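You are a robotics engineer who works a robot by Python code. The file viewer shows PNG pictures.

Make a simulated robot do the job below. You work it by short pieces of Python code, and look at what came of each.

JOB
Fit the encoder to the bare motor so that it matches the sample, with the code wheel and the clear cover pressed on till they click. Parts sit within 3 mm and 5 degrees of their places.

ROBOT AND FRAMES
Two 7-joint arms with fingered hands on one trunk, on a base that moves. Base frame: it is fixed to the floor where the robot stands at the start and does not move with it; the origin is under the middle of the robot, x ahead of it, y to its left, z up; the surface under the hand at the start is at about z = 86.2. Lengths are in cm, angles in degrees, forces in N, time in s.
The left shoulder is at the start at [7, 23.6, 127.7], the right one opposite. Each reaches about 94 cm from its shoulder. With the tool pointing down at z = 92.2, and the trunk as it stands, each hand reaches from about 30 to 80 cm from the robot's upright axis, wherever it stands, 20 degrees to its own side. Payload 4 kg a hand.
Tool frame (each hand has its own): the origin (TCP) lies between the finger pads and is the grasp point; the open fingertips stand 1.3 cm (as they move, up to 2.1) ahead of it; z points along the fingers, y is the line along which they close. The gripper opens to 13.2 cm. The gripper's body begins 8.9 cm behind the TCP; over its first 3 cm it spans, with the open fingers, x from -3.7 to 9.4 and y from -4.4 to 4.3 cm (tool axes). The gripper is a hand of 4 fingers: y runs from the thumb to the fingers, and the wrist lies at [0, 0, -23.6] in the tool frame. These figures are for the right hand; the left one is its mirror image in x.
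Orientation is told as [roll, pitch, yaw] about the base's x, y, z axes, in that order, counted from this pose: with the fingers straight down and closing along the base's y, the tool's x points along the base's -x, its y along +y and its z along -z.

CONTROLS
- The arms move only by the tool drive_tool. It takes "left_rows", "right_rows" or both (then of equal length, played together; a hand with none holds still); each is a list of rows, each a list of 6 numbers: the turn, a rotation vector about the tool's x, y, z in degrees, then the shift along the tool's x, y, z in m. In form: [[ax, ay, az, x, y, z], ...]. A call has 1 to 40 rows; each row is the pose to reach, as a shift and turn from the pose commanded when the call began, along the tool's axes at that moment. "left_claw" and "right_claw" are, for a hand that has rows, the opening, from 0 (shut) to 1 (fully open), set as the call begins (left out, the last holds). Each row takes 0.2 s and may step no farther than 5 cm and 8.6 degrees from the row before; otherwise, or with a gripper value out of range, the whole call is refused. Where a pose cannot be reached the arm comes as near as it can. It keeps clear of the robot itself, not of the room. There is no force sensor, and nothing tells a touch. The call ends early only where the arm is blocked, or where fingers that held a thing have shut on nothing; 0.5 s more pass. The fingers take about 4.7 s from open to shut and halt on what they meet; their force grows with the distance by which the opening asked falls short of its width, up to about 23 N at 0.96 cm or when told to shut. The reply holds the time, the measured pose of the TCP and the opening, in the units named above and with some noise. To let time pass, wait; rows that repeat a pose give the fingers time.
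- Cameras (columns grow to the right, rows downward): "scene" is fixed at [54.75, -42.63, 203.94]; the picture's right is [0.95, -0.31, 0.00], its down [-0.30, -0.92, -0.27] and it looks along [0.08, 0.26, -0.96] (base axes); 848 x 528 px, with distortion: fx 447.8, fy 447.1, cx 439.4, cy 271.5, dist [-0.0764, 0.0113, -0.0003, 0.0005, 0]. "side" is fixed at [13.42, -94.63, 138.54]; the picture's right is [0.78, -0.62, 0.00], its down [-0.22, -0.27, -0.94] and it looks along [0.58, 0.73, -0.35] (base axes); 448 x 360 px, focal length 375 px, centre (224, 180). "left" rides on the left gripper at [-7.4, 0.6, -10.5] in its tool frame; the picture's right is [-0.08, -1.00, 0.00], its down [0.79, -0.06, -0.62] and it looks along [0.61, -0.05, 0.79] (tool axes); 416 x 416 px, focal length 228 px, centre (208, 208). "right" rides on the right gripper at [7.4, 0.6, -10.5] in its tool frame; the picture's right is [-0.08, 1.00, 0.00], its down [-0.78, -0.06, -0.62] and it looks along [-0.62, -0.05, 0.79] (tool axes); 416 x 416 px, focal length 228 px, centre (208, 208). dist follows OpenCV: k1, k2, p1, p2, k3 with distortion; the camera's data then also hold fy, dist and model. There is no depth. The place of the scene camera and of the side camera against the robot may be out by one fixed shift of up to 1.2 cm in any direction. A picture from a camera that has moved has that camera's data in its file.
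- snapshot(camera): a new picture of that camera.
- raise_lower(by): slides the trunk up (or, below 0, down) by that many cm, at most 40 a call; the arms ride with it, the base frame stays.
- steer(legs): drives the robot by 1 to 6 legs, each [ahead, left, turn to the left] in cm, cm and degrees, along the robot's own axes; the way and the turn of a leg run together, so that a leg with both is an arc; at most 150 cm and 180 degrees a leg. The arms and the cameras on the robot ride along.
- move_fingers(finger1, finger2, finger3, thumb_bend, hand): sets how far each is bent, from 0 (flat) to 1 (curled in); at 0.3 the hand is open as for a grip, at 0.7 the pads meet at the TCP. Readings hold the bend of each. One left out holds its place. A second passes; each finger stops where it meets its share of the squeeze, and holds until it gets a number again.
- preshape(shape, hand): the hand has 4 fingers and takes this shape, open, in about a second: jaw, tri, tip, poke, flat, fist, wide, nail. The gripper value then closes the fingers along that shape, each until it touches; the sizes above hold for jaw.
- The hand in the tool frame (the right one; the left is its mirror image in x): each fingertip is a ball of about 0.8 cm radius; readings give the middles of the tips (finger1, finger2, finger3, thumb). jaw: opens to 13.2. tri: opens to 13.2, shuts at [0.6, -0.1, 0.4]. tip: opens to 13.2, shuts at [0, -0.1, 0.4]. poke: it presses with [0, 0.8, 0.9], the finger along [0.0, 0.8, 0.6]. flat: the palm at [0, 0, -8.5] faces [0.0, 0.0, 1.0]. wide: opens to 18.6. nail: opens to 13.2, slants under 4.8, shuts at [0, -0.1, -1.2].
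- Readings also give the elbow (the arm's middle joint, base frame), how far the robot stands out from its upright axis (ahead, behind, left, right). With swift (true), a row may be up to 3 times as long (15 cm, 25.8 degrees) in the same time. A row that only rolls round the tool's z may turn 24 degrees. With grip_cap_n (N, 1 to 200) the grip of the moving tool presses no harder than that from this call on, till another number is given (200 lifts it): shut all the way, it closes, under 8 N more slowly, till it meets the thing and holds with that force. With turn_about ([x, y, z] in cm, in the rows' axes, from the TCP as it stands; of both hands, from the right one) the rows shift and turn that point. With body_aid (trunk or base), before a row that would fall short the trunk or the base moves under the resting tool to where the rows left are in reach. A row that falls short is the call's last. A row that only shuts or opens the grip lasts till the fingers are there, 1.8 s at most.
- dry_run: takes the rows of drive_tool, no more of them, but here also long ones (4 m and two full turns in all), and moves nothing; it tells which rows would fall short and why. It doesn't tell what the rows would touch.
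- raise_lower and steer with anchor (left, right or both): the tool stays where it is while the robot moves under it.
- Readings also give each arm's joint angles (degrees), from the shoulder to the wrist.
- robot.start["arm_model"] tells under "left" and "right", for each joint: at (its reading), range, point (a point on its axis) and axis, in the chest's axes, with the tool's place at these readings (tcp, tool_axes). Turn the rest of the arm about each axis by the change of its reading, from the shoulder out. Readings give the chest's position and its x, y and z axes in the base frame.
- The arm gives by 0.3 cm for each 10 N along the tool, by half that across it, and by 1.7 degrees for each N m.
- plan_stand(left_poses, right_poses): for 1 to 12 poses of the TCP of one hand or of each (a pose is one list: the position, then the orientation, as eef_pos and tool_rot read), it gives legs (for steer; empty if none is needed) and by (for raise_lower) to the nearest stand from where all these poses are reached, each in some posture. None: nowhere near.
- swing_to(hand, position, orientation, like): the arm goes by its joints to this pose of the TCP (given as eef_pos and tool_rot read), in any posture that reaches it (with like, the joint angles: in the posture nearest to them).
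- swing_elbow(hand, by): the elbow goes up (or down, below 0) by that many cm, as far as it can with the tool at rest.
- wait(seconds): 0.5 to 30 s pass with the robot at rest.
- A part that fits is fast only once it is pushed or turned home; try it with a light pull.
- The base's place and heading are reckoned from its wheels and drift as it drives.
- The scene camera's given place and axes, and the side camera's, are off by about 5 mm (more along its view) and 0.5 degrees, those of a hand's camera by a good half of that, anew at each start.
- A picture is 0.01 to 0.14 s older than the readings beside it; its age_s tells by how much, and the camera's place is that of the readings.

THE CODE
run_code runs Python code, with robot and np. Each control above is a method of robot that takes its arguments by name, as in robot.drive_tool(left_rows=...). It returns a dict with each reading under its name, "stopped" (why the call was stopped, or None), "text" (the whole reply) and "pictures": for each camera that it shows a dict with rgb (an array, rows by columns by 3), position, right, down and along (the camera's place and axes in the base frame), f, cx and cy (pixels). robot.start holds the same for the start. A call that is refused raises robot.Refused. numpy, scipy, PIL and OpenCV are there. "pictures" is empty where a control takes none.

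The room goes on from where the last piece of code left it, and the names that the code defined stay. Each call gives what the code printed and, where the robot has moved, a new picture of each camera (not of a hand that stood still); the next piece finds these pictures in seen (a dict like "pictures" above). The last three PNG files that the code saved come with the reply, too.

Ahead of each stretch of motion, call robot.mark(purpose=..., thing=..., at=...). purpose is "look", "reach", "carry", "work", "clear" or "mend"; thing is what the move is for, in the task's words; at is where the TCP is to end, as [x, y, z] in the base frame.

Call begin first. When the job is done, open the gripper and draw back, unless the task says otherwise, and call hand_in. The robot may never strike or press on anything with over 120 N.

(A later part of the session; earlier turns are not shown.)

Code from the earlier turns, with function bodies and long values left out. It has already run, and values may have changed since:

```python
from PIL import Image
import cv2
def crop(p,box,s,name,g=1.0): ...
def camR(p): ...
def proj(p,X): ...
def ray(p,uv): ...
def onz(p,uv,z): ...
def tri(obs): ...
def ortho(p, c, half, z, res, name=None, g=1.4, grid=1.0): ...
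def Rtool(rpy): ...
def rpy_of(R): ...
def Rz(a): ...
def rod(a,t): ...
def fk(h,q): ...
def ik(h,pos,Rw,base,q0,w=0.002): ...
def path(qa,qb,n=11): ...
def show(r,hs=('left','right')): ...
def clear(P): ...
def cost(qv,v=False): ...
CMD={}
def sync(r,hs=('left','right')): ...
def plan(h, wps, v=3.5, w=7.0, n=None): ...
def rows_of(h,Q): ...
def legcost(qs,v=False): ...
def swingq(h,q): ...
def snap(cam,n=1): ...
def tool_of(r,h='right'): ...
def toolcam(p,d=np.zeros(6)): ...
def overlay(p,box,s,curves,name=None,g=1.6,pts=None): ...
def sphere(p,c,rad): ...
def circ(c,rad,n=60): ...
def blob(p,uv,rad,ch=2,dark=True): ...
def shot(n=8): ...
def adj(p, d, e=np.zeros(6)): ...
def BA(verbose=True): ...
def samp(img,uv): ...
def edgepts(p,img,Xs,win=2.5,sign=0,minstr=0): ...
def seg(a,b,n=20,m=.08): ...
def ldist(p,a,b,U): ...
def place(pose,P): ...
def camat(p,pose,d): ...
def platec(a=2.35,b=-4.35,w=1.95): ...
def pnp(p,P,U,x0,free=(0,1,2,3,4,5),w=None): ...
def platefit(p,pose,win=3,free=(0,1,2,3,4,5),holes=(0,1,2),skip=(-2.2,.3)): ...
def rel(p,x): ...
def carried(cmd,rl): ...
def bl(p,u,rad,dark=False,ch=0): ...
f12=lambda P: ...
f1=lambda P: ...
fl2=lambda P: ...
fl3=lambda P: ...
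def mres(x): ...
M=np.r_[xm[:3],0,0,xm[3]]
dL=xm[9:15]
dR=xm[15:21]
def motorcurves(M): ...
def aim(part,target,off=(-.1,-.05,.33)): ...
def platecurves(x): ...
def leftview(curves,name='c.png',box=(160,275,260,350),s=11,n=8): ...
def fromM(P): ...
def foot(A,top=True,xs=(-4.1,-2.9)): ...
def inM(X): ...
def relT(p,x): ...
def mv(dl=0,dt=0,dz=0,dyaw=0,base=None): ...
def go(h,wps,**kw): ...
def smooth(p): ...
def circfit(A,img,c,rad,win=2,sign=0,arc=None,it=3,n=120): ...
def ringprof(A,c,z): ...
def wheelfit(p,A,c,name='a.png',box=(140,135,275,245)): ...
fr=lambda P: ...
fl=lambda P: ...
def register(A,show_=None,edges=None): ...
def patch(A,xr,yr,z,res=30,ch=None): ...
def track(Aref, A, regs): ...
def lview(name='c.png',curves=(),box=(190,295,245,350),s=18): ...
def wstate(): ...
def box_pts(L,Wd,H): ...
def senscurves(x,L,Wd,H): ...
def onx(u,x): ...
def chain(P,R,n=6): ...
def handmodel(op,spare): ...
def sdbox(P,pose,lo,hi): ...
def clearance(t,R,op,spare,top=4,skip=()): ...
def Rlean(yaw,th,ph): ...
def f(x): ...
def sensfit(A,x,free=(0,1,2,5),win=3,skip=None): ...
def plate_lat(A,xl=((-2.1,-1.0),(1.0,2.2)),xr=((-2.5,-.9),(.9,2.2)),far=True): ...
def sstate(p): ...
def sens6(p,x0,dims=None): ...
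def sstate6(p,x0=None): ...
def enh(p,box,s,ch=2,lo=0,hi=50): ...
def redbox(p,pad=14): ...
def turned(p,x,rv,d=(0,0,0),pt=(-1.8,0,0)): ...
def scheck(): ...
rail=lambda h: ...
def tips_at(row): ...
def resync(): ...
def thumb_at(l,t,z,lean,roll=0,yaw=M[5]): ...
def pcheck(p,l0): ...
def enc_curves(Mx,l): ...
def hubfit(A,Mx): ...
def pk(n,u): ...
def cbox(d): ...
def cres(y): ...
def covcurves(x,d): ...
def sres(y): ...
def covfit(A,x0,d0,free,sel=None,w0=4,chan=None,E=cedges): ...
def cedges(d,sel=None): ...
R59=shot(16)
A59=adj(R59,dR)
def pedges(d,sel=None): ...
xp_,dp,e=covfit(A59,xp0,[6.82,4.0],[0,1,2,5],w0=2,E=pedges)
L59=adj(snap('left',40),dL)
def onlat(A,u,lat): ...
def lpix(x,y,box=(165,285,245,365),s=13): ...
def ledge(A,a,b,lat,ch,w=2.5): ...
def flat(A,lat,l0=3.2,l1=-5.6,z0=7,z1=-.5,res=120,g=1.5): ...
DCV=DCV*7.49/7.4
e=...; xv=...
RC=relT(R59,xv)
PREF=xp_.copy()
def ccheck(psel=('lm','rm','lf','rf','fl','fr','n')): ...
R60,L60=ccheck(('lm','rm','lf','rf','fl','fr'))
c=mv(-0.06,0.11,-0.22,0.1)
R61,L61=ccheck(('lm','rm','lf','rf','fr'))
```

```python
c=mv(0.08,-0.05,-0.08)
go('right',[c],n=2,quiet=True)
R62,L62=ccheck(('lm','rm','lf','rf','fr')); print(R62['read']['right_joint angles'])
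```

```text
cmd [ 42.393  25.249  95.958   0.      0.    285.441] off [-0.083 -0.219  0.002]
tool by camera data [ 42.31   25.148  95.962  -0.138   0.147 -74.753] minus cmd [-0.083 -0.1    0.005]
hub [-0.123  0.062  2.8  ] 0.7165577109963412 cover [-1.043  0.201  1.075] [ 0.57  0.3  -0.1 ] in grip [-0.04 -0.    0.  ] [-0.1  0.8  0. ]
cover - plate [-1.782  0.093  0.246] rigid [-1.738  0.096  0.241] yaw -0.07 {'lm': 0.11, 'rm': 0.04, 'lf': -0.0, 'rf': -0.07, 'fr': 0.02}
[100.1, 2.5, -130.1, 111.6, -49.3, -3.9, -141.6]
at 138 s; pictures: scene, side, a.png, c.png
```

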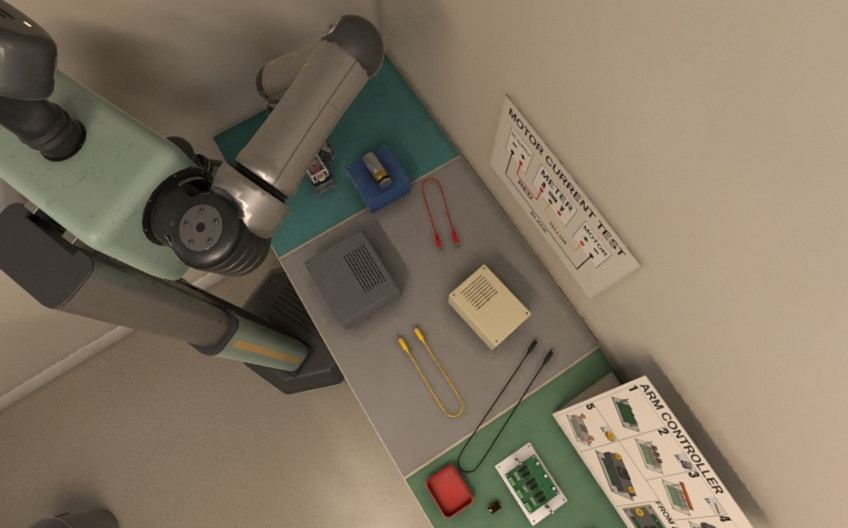

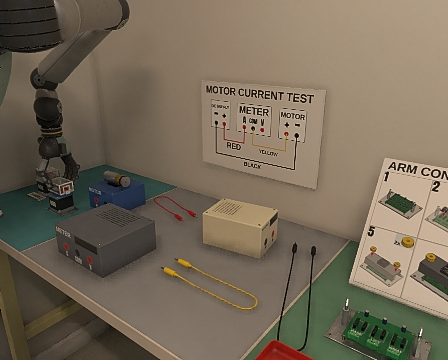

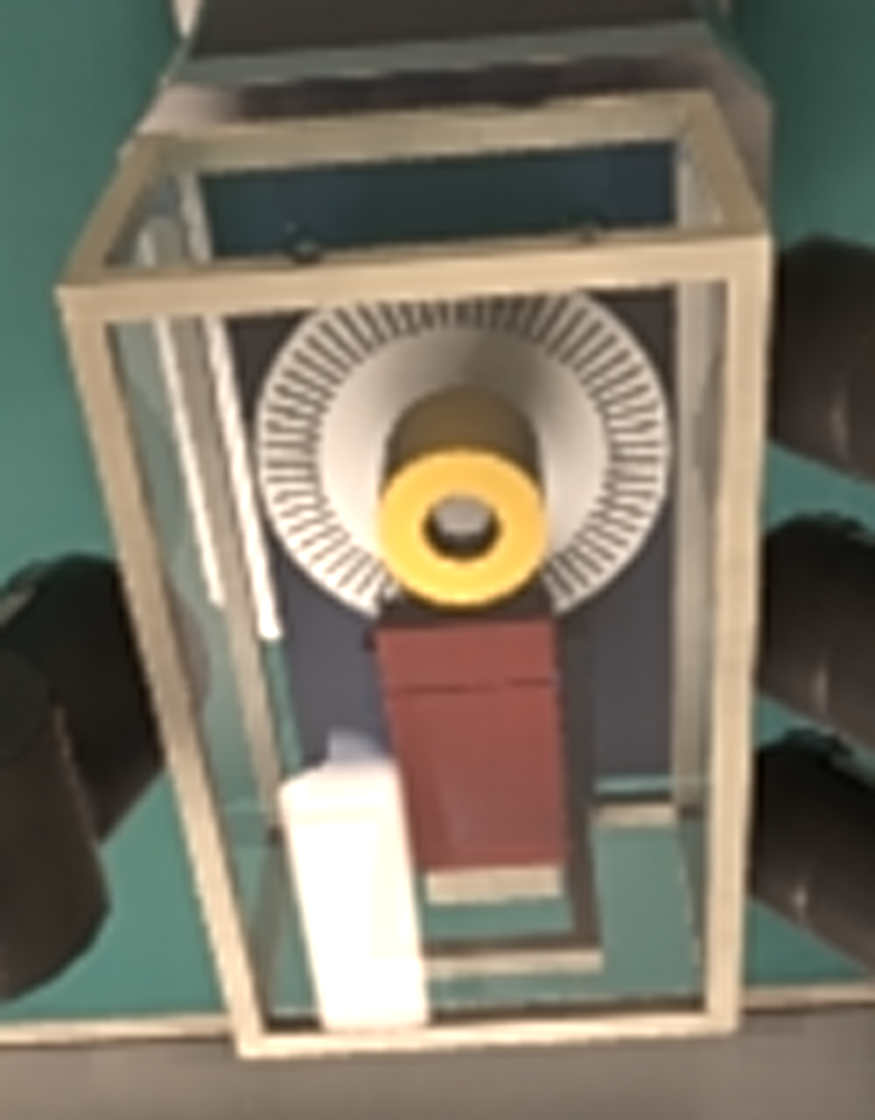

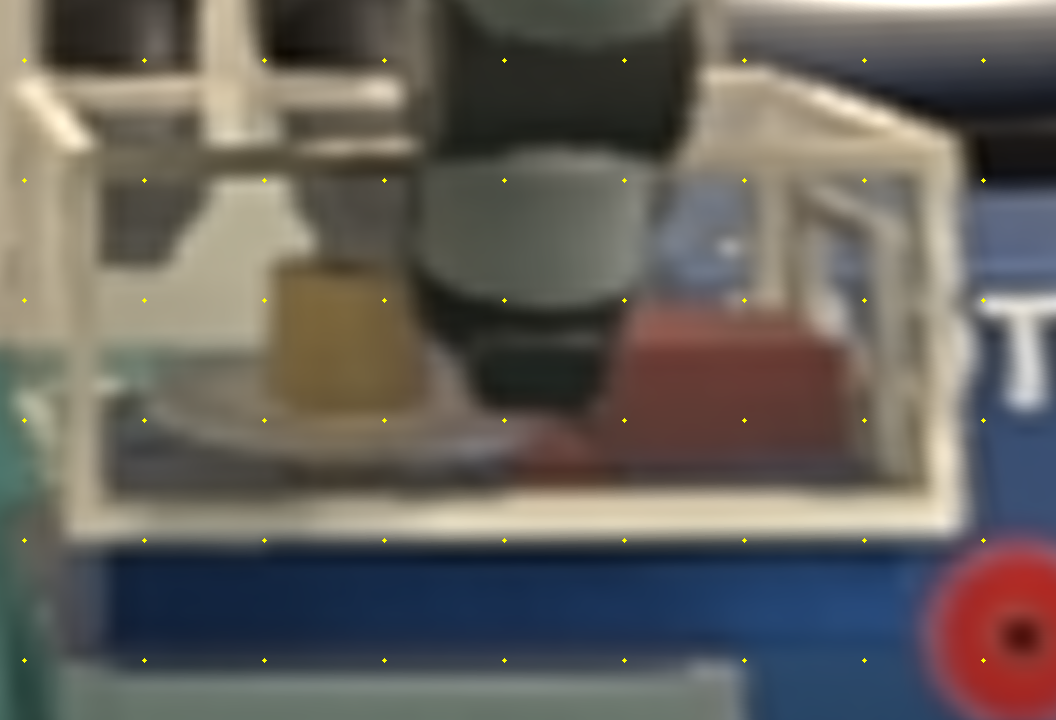

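```python
c=mv(-0.02,-0.075,-0.04)
go('right',[c],n=2,quiet=True)
R63,L63=ccheck(('lm','rm','lf','rf','fr')); print(R63['read']['right_joint angles'])
```

```text
cmd [ 42.47   25.248  95.918   0.      0.    285.441] off [ 0.14  -0.158 -0.048]
tool by camera data [ 42.44   25.212  95.992  -0.234   0.003 -74.597] minus cmd [-0.03  -0.037  0.074]
hub [-0.093  0.06   2.8  ] 0.7174875623501268 cover [-1.009  0.065  1.11 ] [0.68 0.25 0.02] in grip [-0.03 -0.    0.01] [-0.1  0.6 -0. ]
cover - plate [-10.432   0.202  -0.174] rigid [-10.402   0.203  -0.183] yaw 0.93 {'lm': -0.03, 'rm': 0.35, 'lf': 0.18, 'rf': -0.04}
[100.2, 2.6, -130.2, 111.5, -49.3, -3.8, -141.9]
at 139 s; pictures: scene, side, a.png, c.png
```

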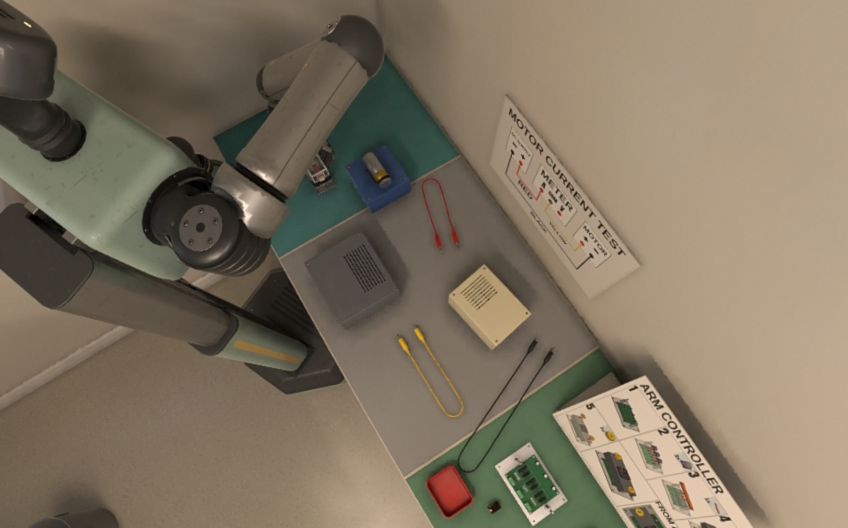

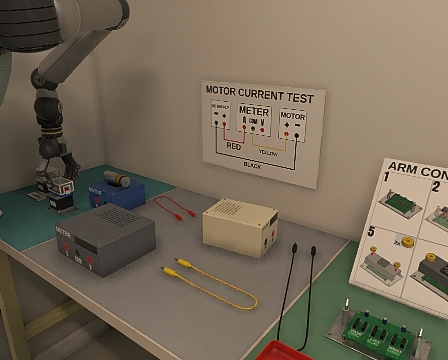

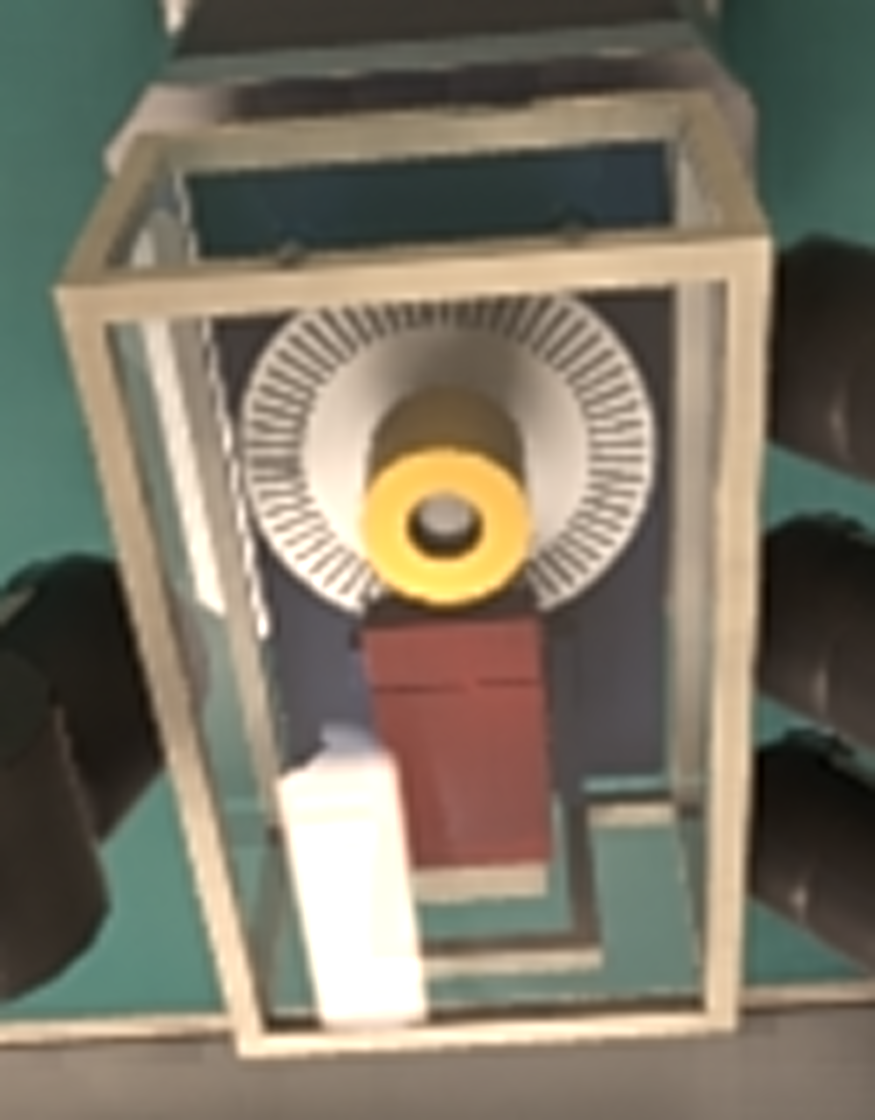

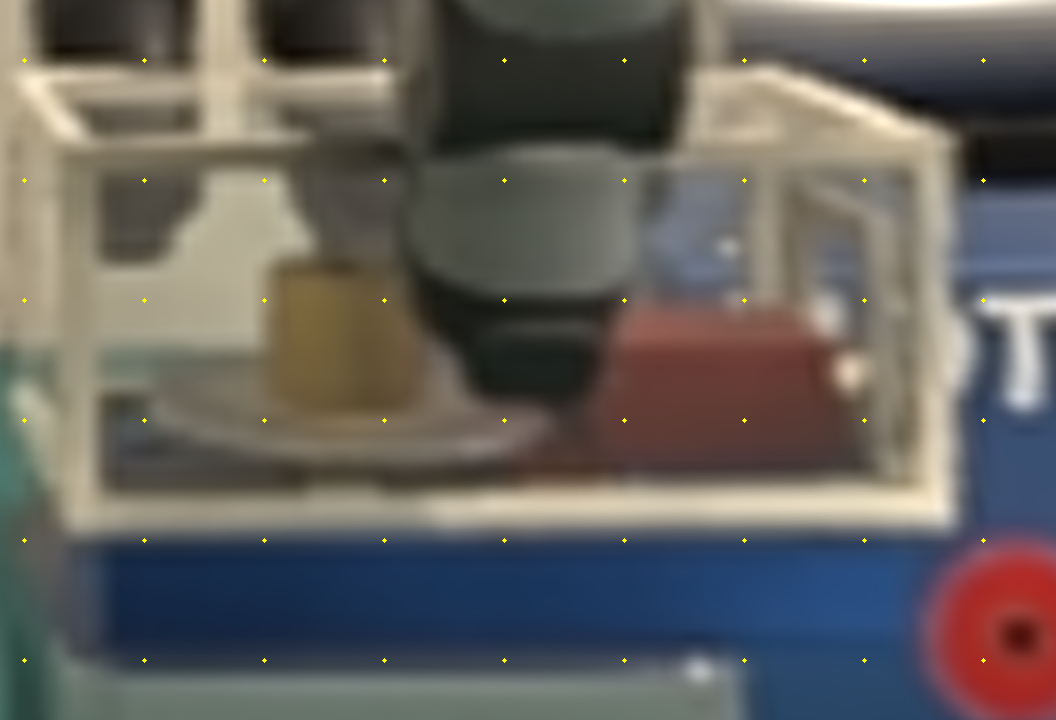

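```python
c=mv(-0.02,0.01,-0.55)
go('right',[c],n=3,quiet=True)
R64,L64=ccheck(None); print(R64['read']['right_joint angles'],R64['read']['right_fingertips'])
```

```text
cmd [ 42.466  25.227  95.368   0.      0.    285.441] off [ 0.134 -0.087  0.302]
tool by camera data [ 42.454  25.051  95.672  -0.355   0.091 -74.599] minus cmd [-0.012 -0.175  0.304]
hub [-0.2    0.154  2.8  ] 0.7116217413951882 cover [-1.156  0.136  0.849] [ 2.13 -0.1   0.  ] in grip [-0.02  0.04  0.07] [ 1.3  0.3 -0. ]
[99.8, 2.7, -130.4, 111.1, -49.0, -4.0, -142.3] [[2.33, 2.93, 0.49], [-0.04, 2.89, 0.58], [-2.32, 2.92, 0.53], [0.03, -3.0, 0.35]]
at 139 s; pictures: scene, side, a.png, c.png
```

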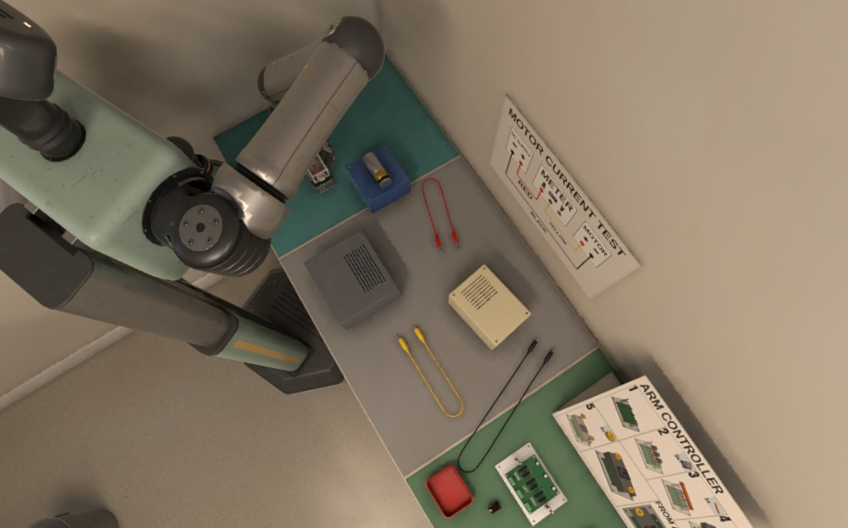

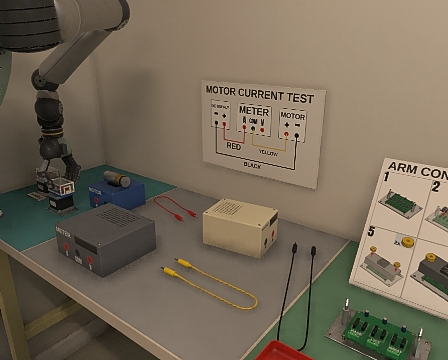

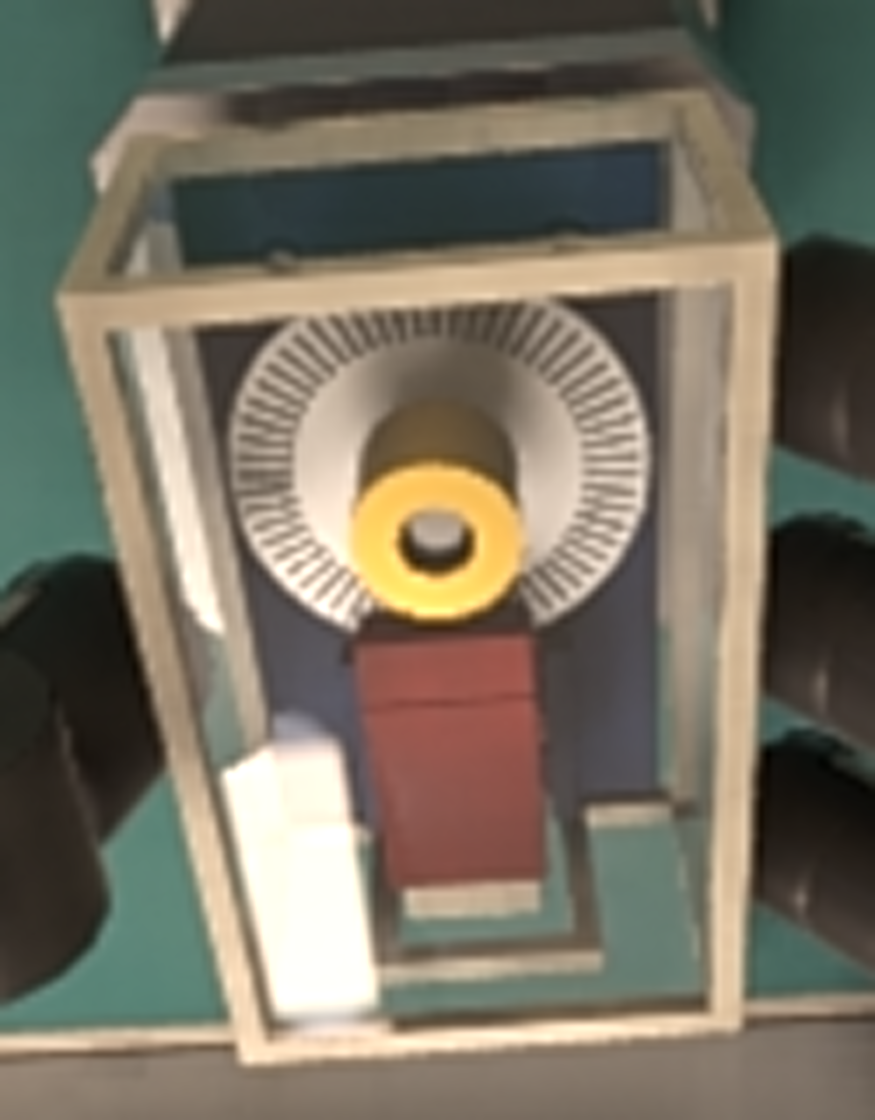

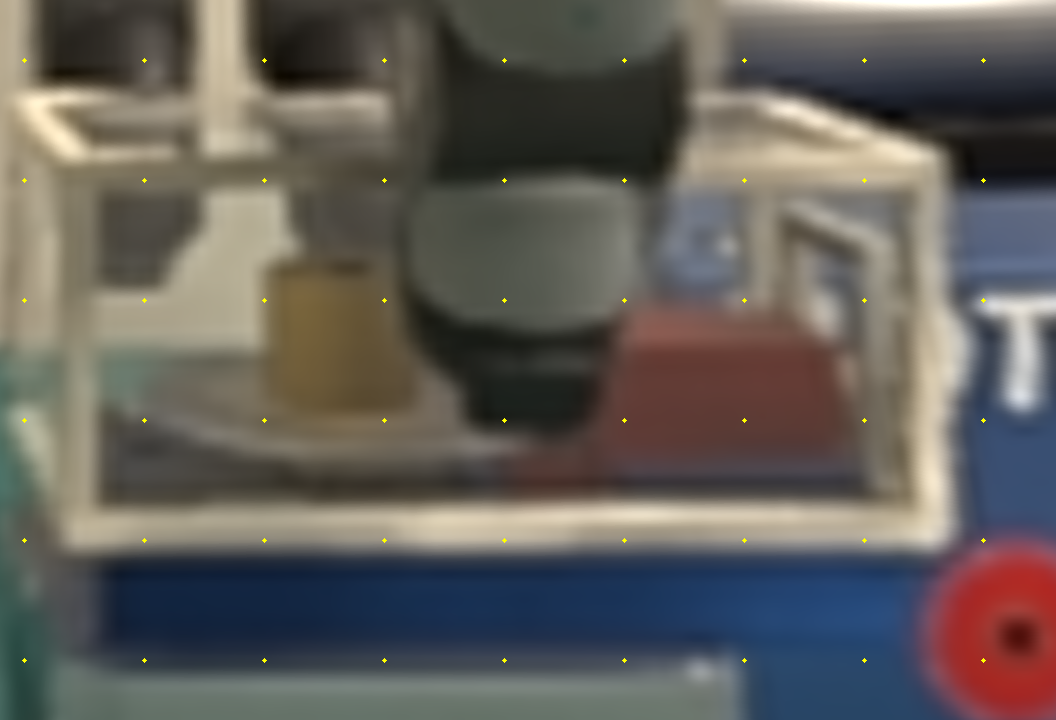

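```python
c=mv(-0.02,0.11,0.08)
go('right',[c],n=2,quiet=True)
R65,L65=ccheck(None); print(R65['read']['right_joint angles'],R65['read']['right_fingertips'])
```

```text
cmd [ 42.365  25.179  95.448   0.      0.    285.441] off [ 0.225 -0.069  0.222]
tool by camera data [ 42.446  25.027  95.676  -0.41    0.142 -74.644] minus cmd [ 0.081 -0.152  0.228]
hub [-0.198  0.15   2.8  ] 0.7144589895771207 cover [-1.155  0.144  0.853] [ 2.33 -0.22 -0.05] in grip [-0.    0.03  0.07] [ 1.4  0.3 -0. ]
[99.9, 2.8, -130.4, 111.3, -49.0, -4.0, -142.3] [[2.33, 2.93, 0.49], [-0.04, 2.89, 0.58], [-2.32, 2.92, 0.53], [0.03, -3.0, 0.35]]
at 140 s; pictures: scene, side, a.png, c.png
```

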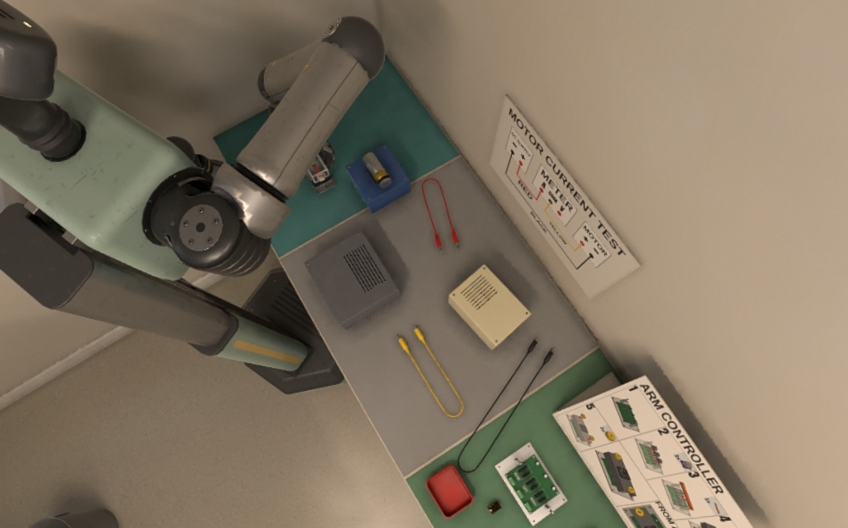

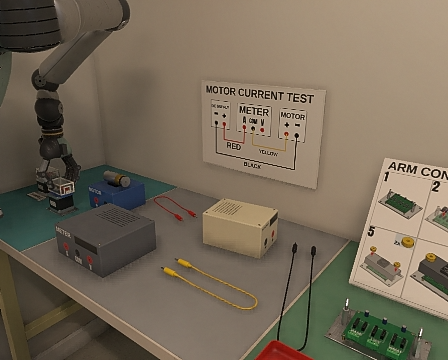

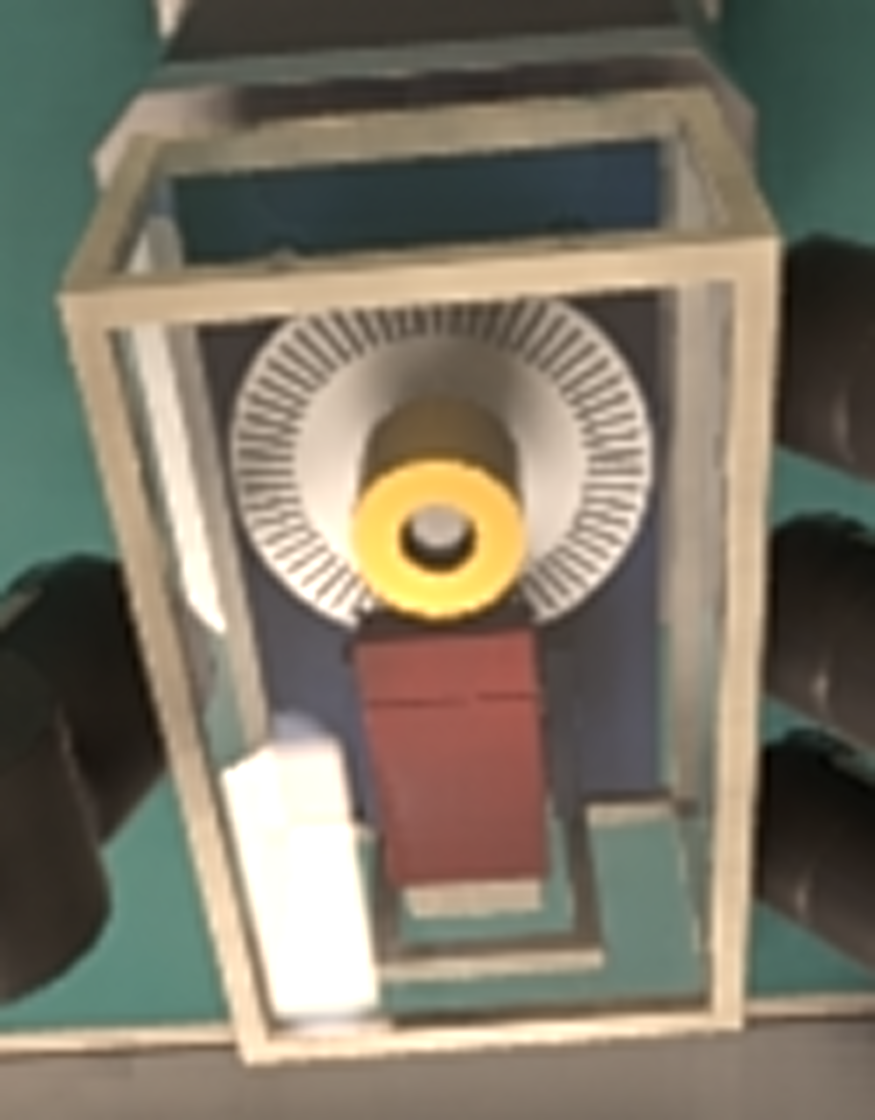

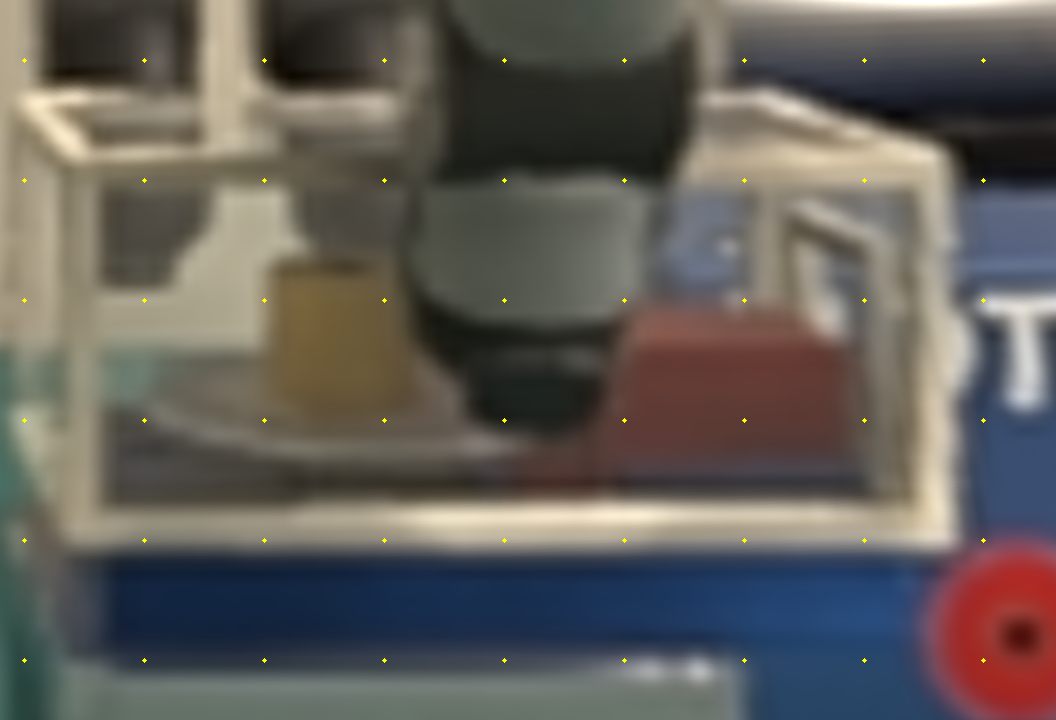

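```python
c=mv(0,0.04,0.15)
go('right',[c],n=2,quiet=True)
R66,L66=ccheck(None); print(R66['read']['right_joint angles'],R66['read']['right_fingertips'])
```

```text
cmd [ 42.326  25.169  95.598   0.      0.    285.441] off [ 0.084 -0.159  0.032]
tool by camera data [ 42.408  25.055  95.628  -0.192   0.188 -74.678] minus cmd [ 0.082 -0.114  0.03 ]
hub [-0.136  0.029  2.8  ] 0.7222875996635774 cover [-1.115  0.127  0.748] [ 0.85 -0.44 -0.09] in grip [-0.   -0.01  0.01] [ 0.1  0.1 -0. ]
[99.7, 2.6, -130.5, 111.5, -49.0, -4.4, -141.9] [[2.33, 2.93, 0.49], [-0.04, 2.89, 0.58], [-2.32, 2.92, 0.53], [-0.03, -3.02, 0.42]]
at 141 s; pictures: scene, side, a.png, c.png
```

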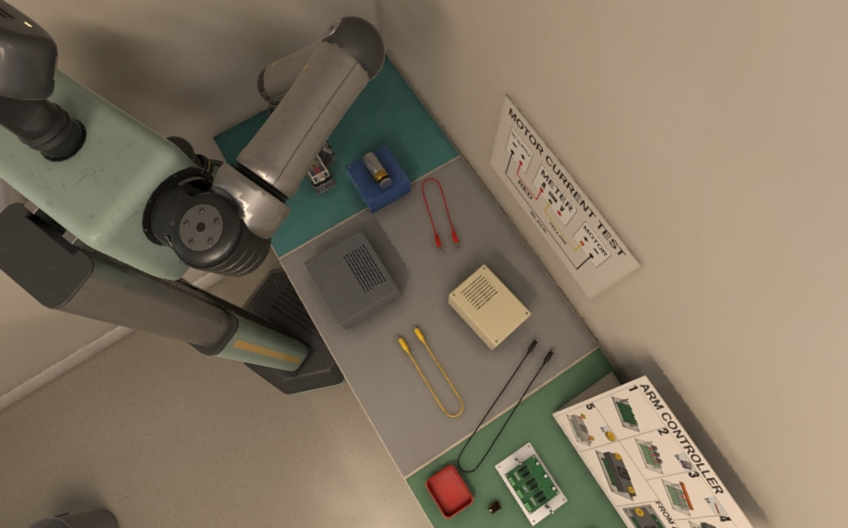

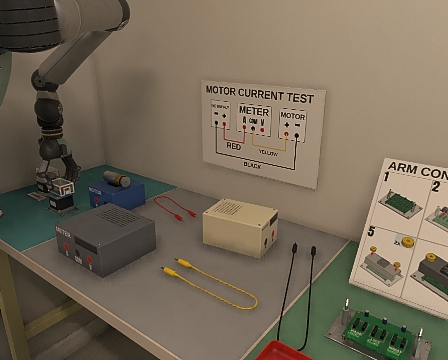

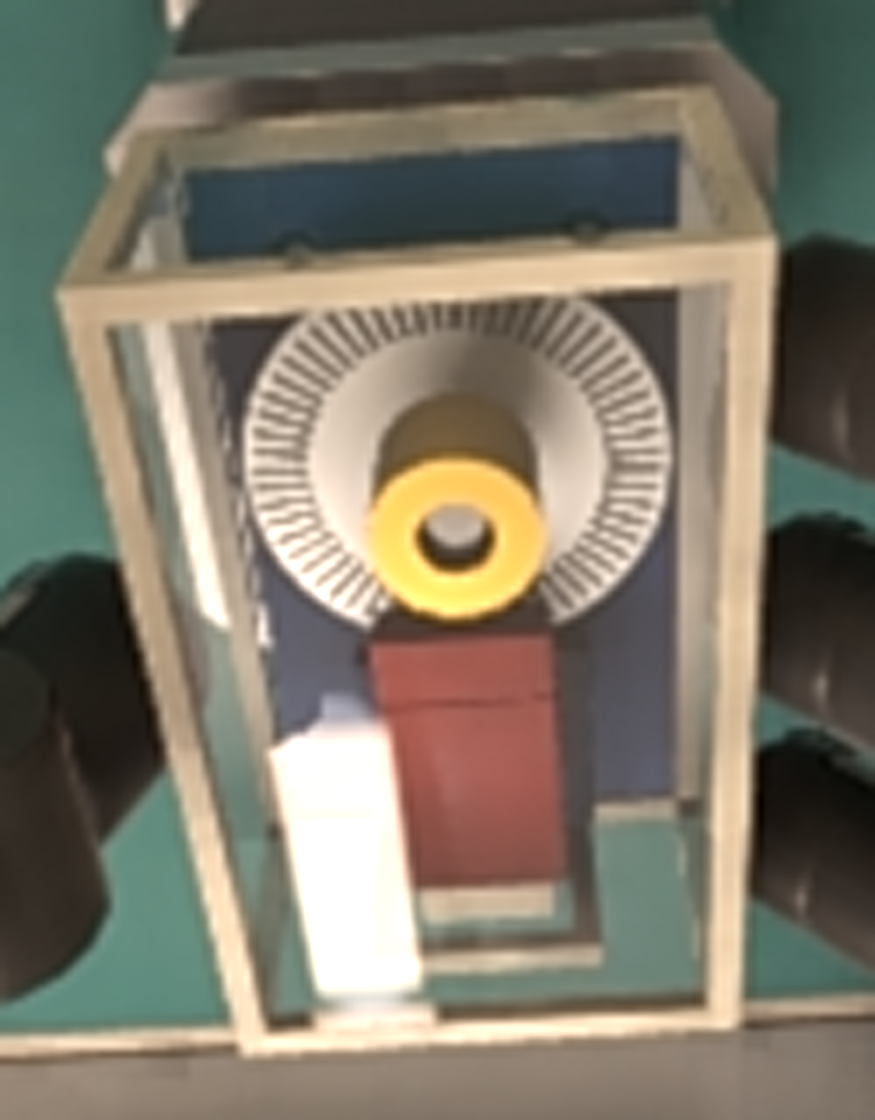

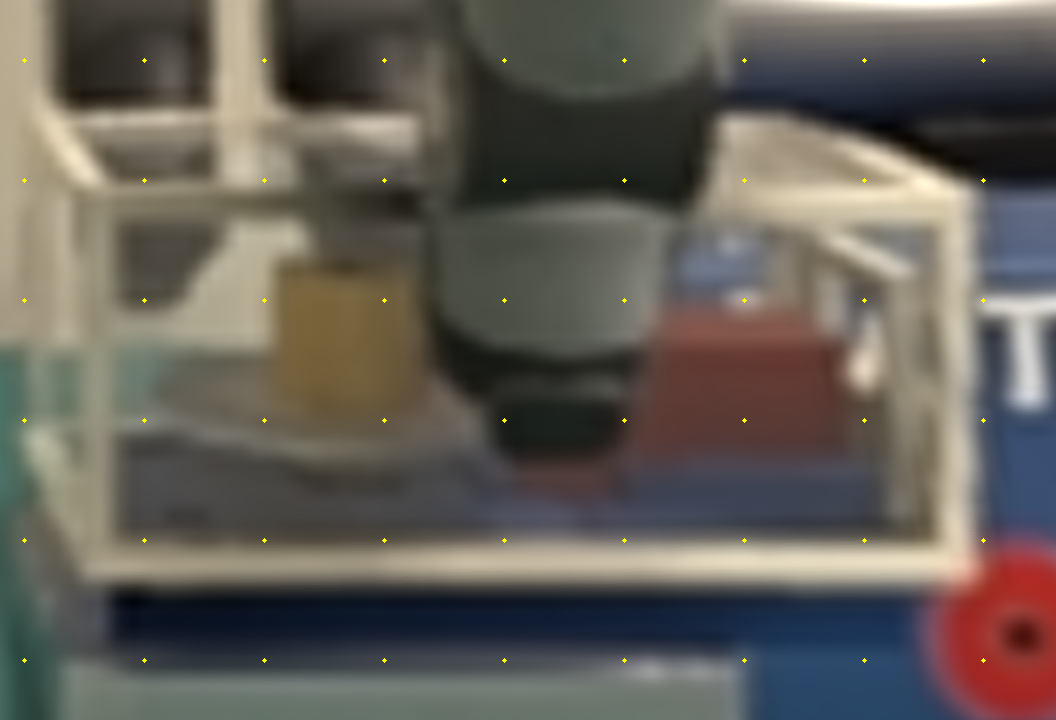

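```python
c=mv(0,-0.05,-0.7)
robot.mark(purpose='work',thing='clear cover',at=list(c[:3]))
go('right',[c],n=4,claw=0,grip_cap_n=200,quiet=True)
R67,L67=ccheck(None); print(R67['read']['right_joint angles'],R67['read']['right_fingertips'])
```

```text
cmd [ 42.374  25.182  94.898   0.      0.    285.441] off [ 0.106 -0.242  0.102]
tool by camera data [ 42.474  25.06   94.974  -0.149   0.216 -74.758] minus cmd [ 0.1   -0.122  0.076]
hub [-0.144  0.028  2.8  ] 0.714956758422428 cover [-1.128  0.069  0.178] [ 1.03 -0.24 -0.05] in grip [-0.   0.   0.1] [0.4 0.3 0.1]
[99.0, 2.4, -130.9, 110.7, -48.8, -4.8, -142.4] [[2.31, 2.76, 0.44], [0.03, 2.77, 0.49], [-2.28, 2.83, 0.49], [-0.05, -3.04, 0.22]]
at 142 s; pictures: scene, right, side, a.png, c.png
```

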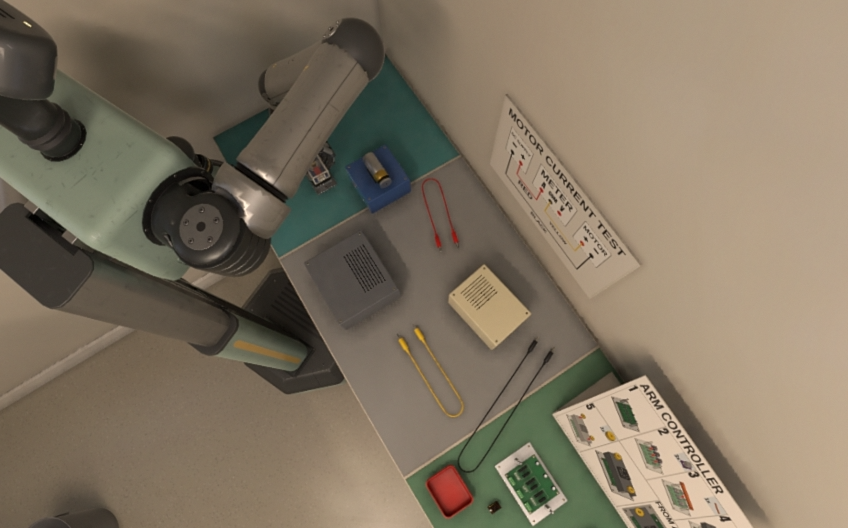

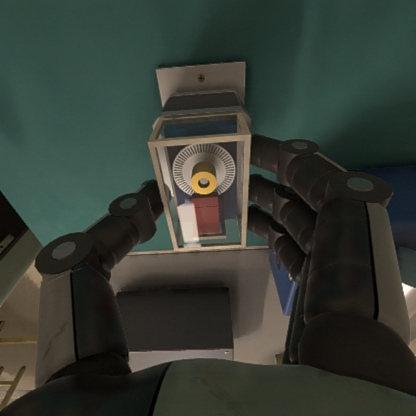

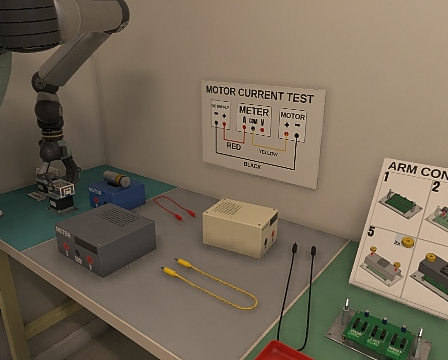

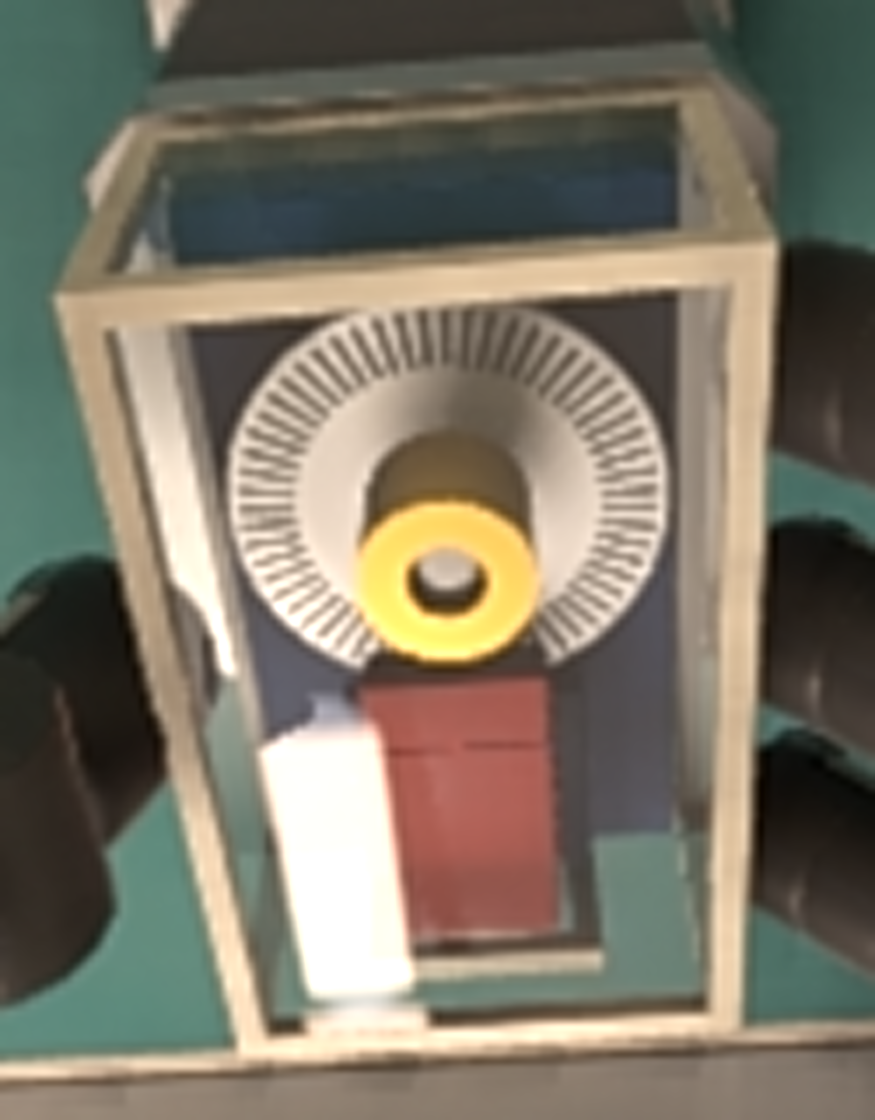

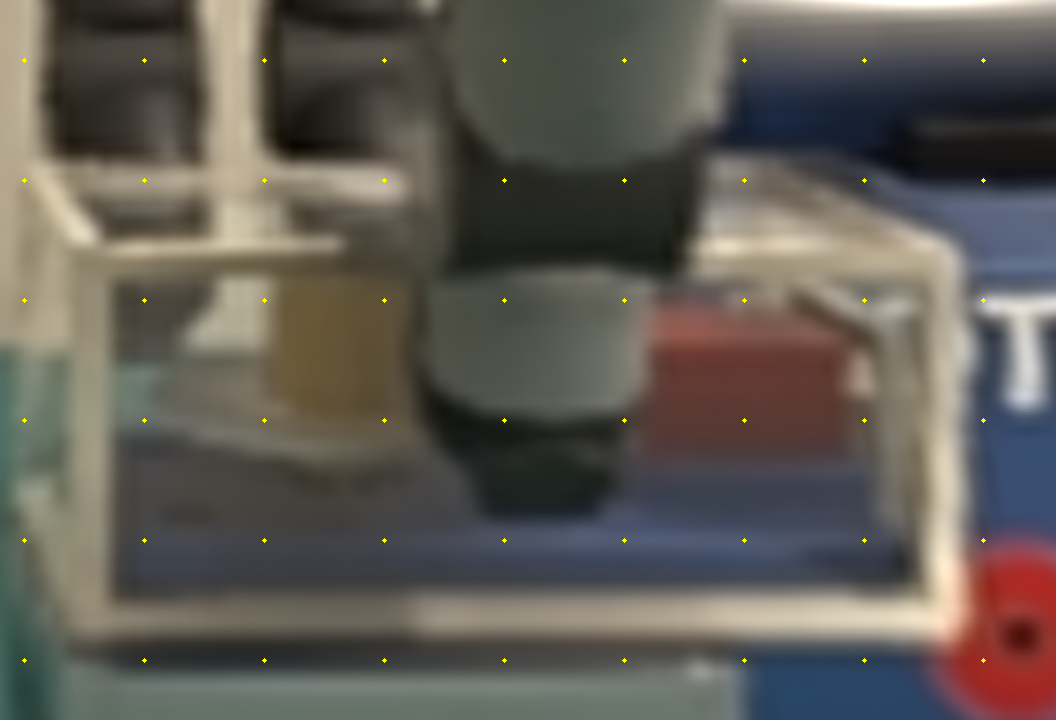

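```python
Z0=CMD['right'].copy()
c=mv(0,0,-1.0)
robot.mark(purpose='work',thing='clear cover',at=list(c[:3]))
go('right',[c],n=5,quiet=True)
R68,L68=ccheck(None); print(R68['read']['right_joint angles'],R68['read']['right_fingertips'])
```

```text
cmd [ 42.374  25.182  93.898   0.      0.    285.441] off [ 0.196 -0.132  0.862]
tool by camera data [ 42.5    25.035  94.832   0.148   0.207 -74.661] minus cmd [ 0.125 -0.147  0.934]
hub [-0.226  0.053  2.8  ] 0.7225286787733738 cover [-1.138  0.123  0.109] [ 1.56 -0.93 -0.13] in grip [0.02 0.09 0.17] [ 1.2 -0.4 -0.1]
[98.5, 2.3, -131.2, 110.1, -48.6, -5.0, -142.8] [[2.31, 2.76, 0.44], [-0.1, 2.83, 0.39], [-2.33, 2.79, 0.54], [-0.05, -3.04, 0.22]]
at 143 s; pictures: scene, side, a.png, c.png
```

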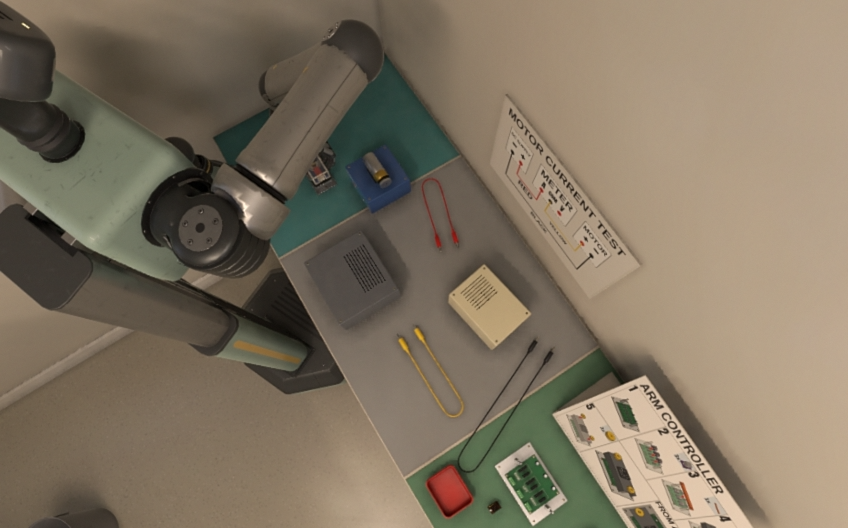

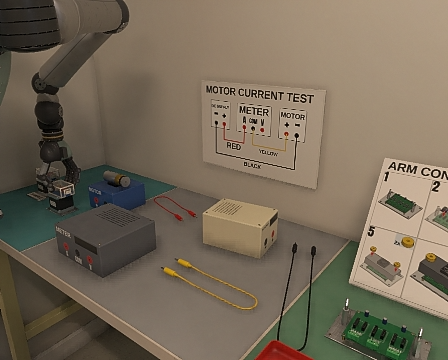

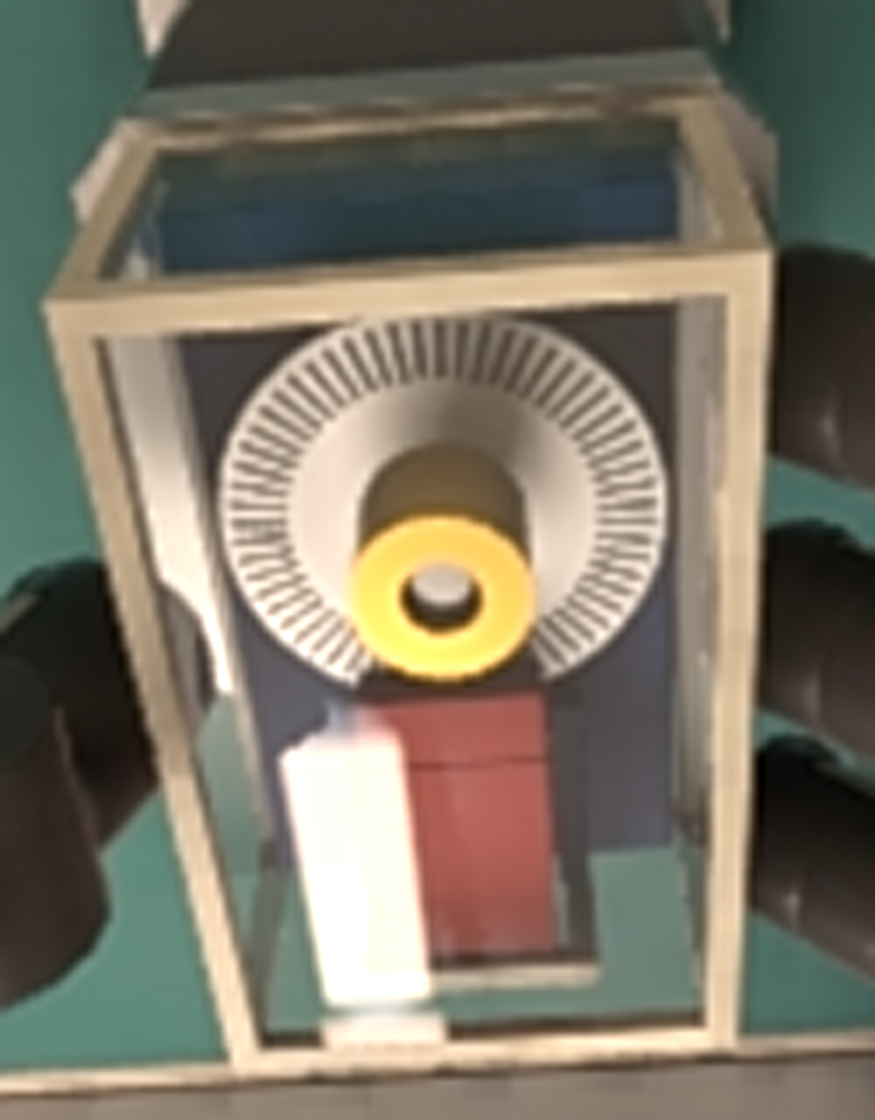

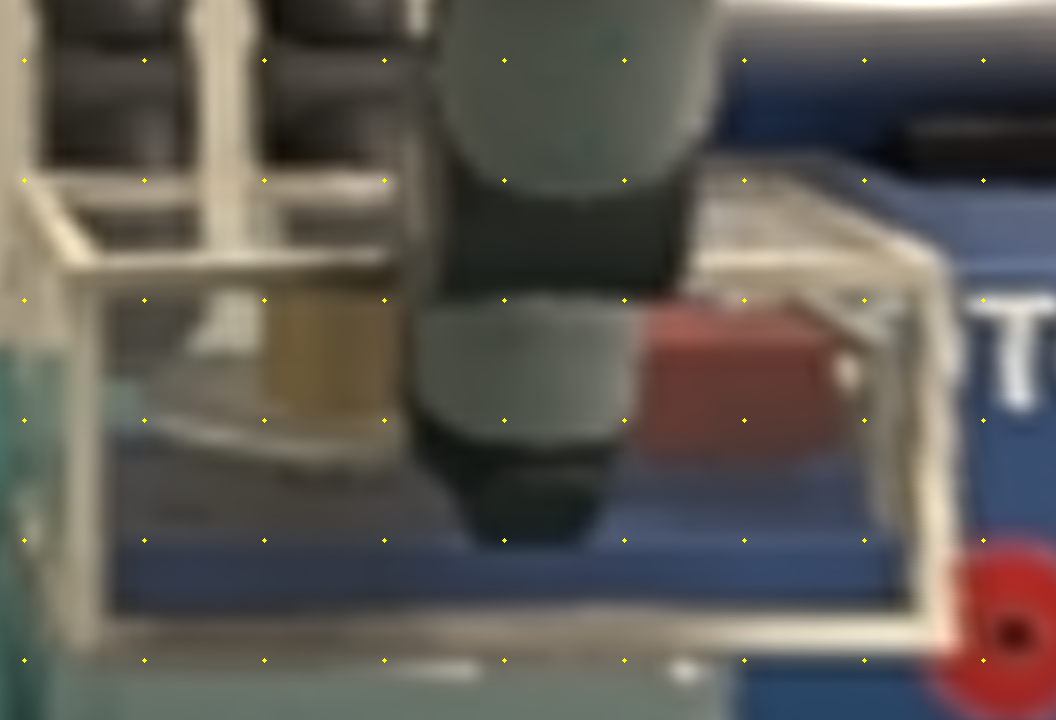

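```python
c=CMD['right'].copy(); c[2]=95.12
robot.mark(purpose='work',thing='clear cover',at=list(c[:3]))
go('right',[c],n=4,quiet=True)
R69,L69=ccheck(None); print(R69['read']['right_joint angles'],R69['read']['right_fingertips'])
Image.fromarray(np.vstack([flat(l,2.2,z0=3.9,z1=-.6,res=90) for l in (L67,L68,L69)])).save('b.png')
```

```text
cmd [ 42.374  25.182  95.12    0.      0.    285.441] off [ 0.106 -0.142 -0.18 ]
tool by camera data [ 42.553  25.084  95.026  -0.055   0.032 -74.656] minus cmd [ 0.178 -0.098 -0.094]
hub [-0.22  -0.014  2.8  ] 0.7258952668502456 cover [-1.159 -0.026  0.219] [-0.05  0.21  0.07] in grip [-0.03 -0.01  0.08] [-0.6  0.6  0.1]
[98.9, 2.3, -130.9, 110.7, -48.9, -4.9, -142.3] [[2.31, 2.76, 0.44], [0.01, 2.74, 0.48], [-2.29, 2.84, 0.45], [-0.05, -3.04, 0.22]]
at 144 s; pictures: scene, side, a.png, c.png, b.png
```

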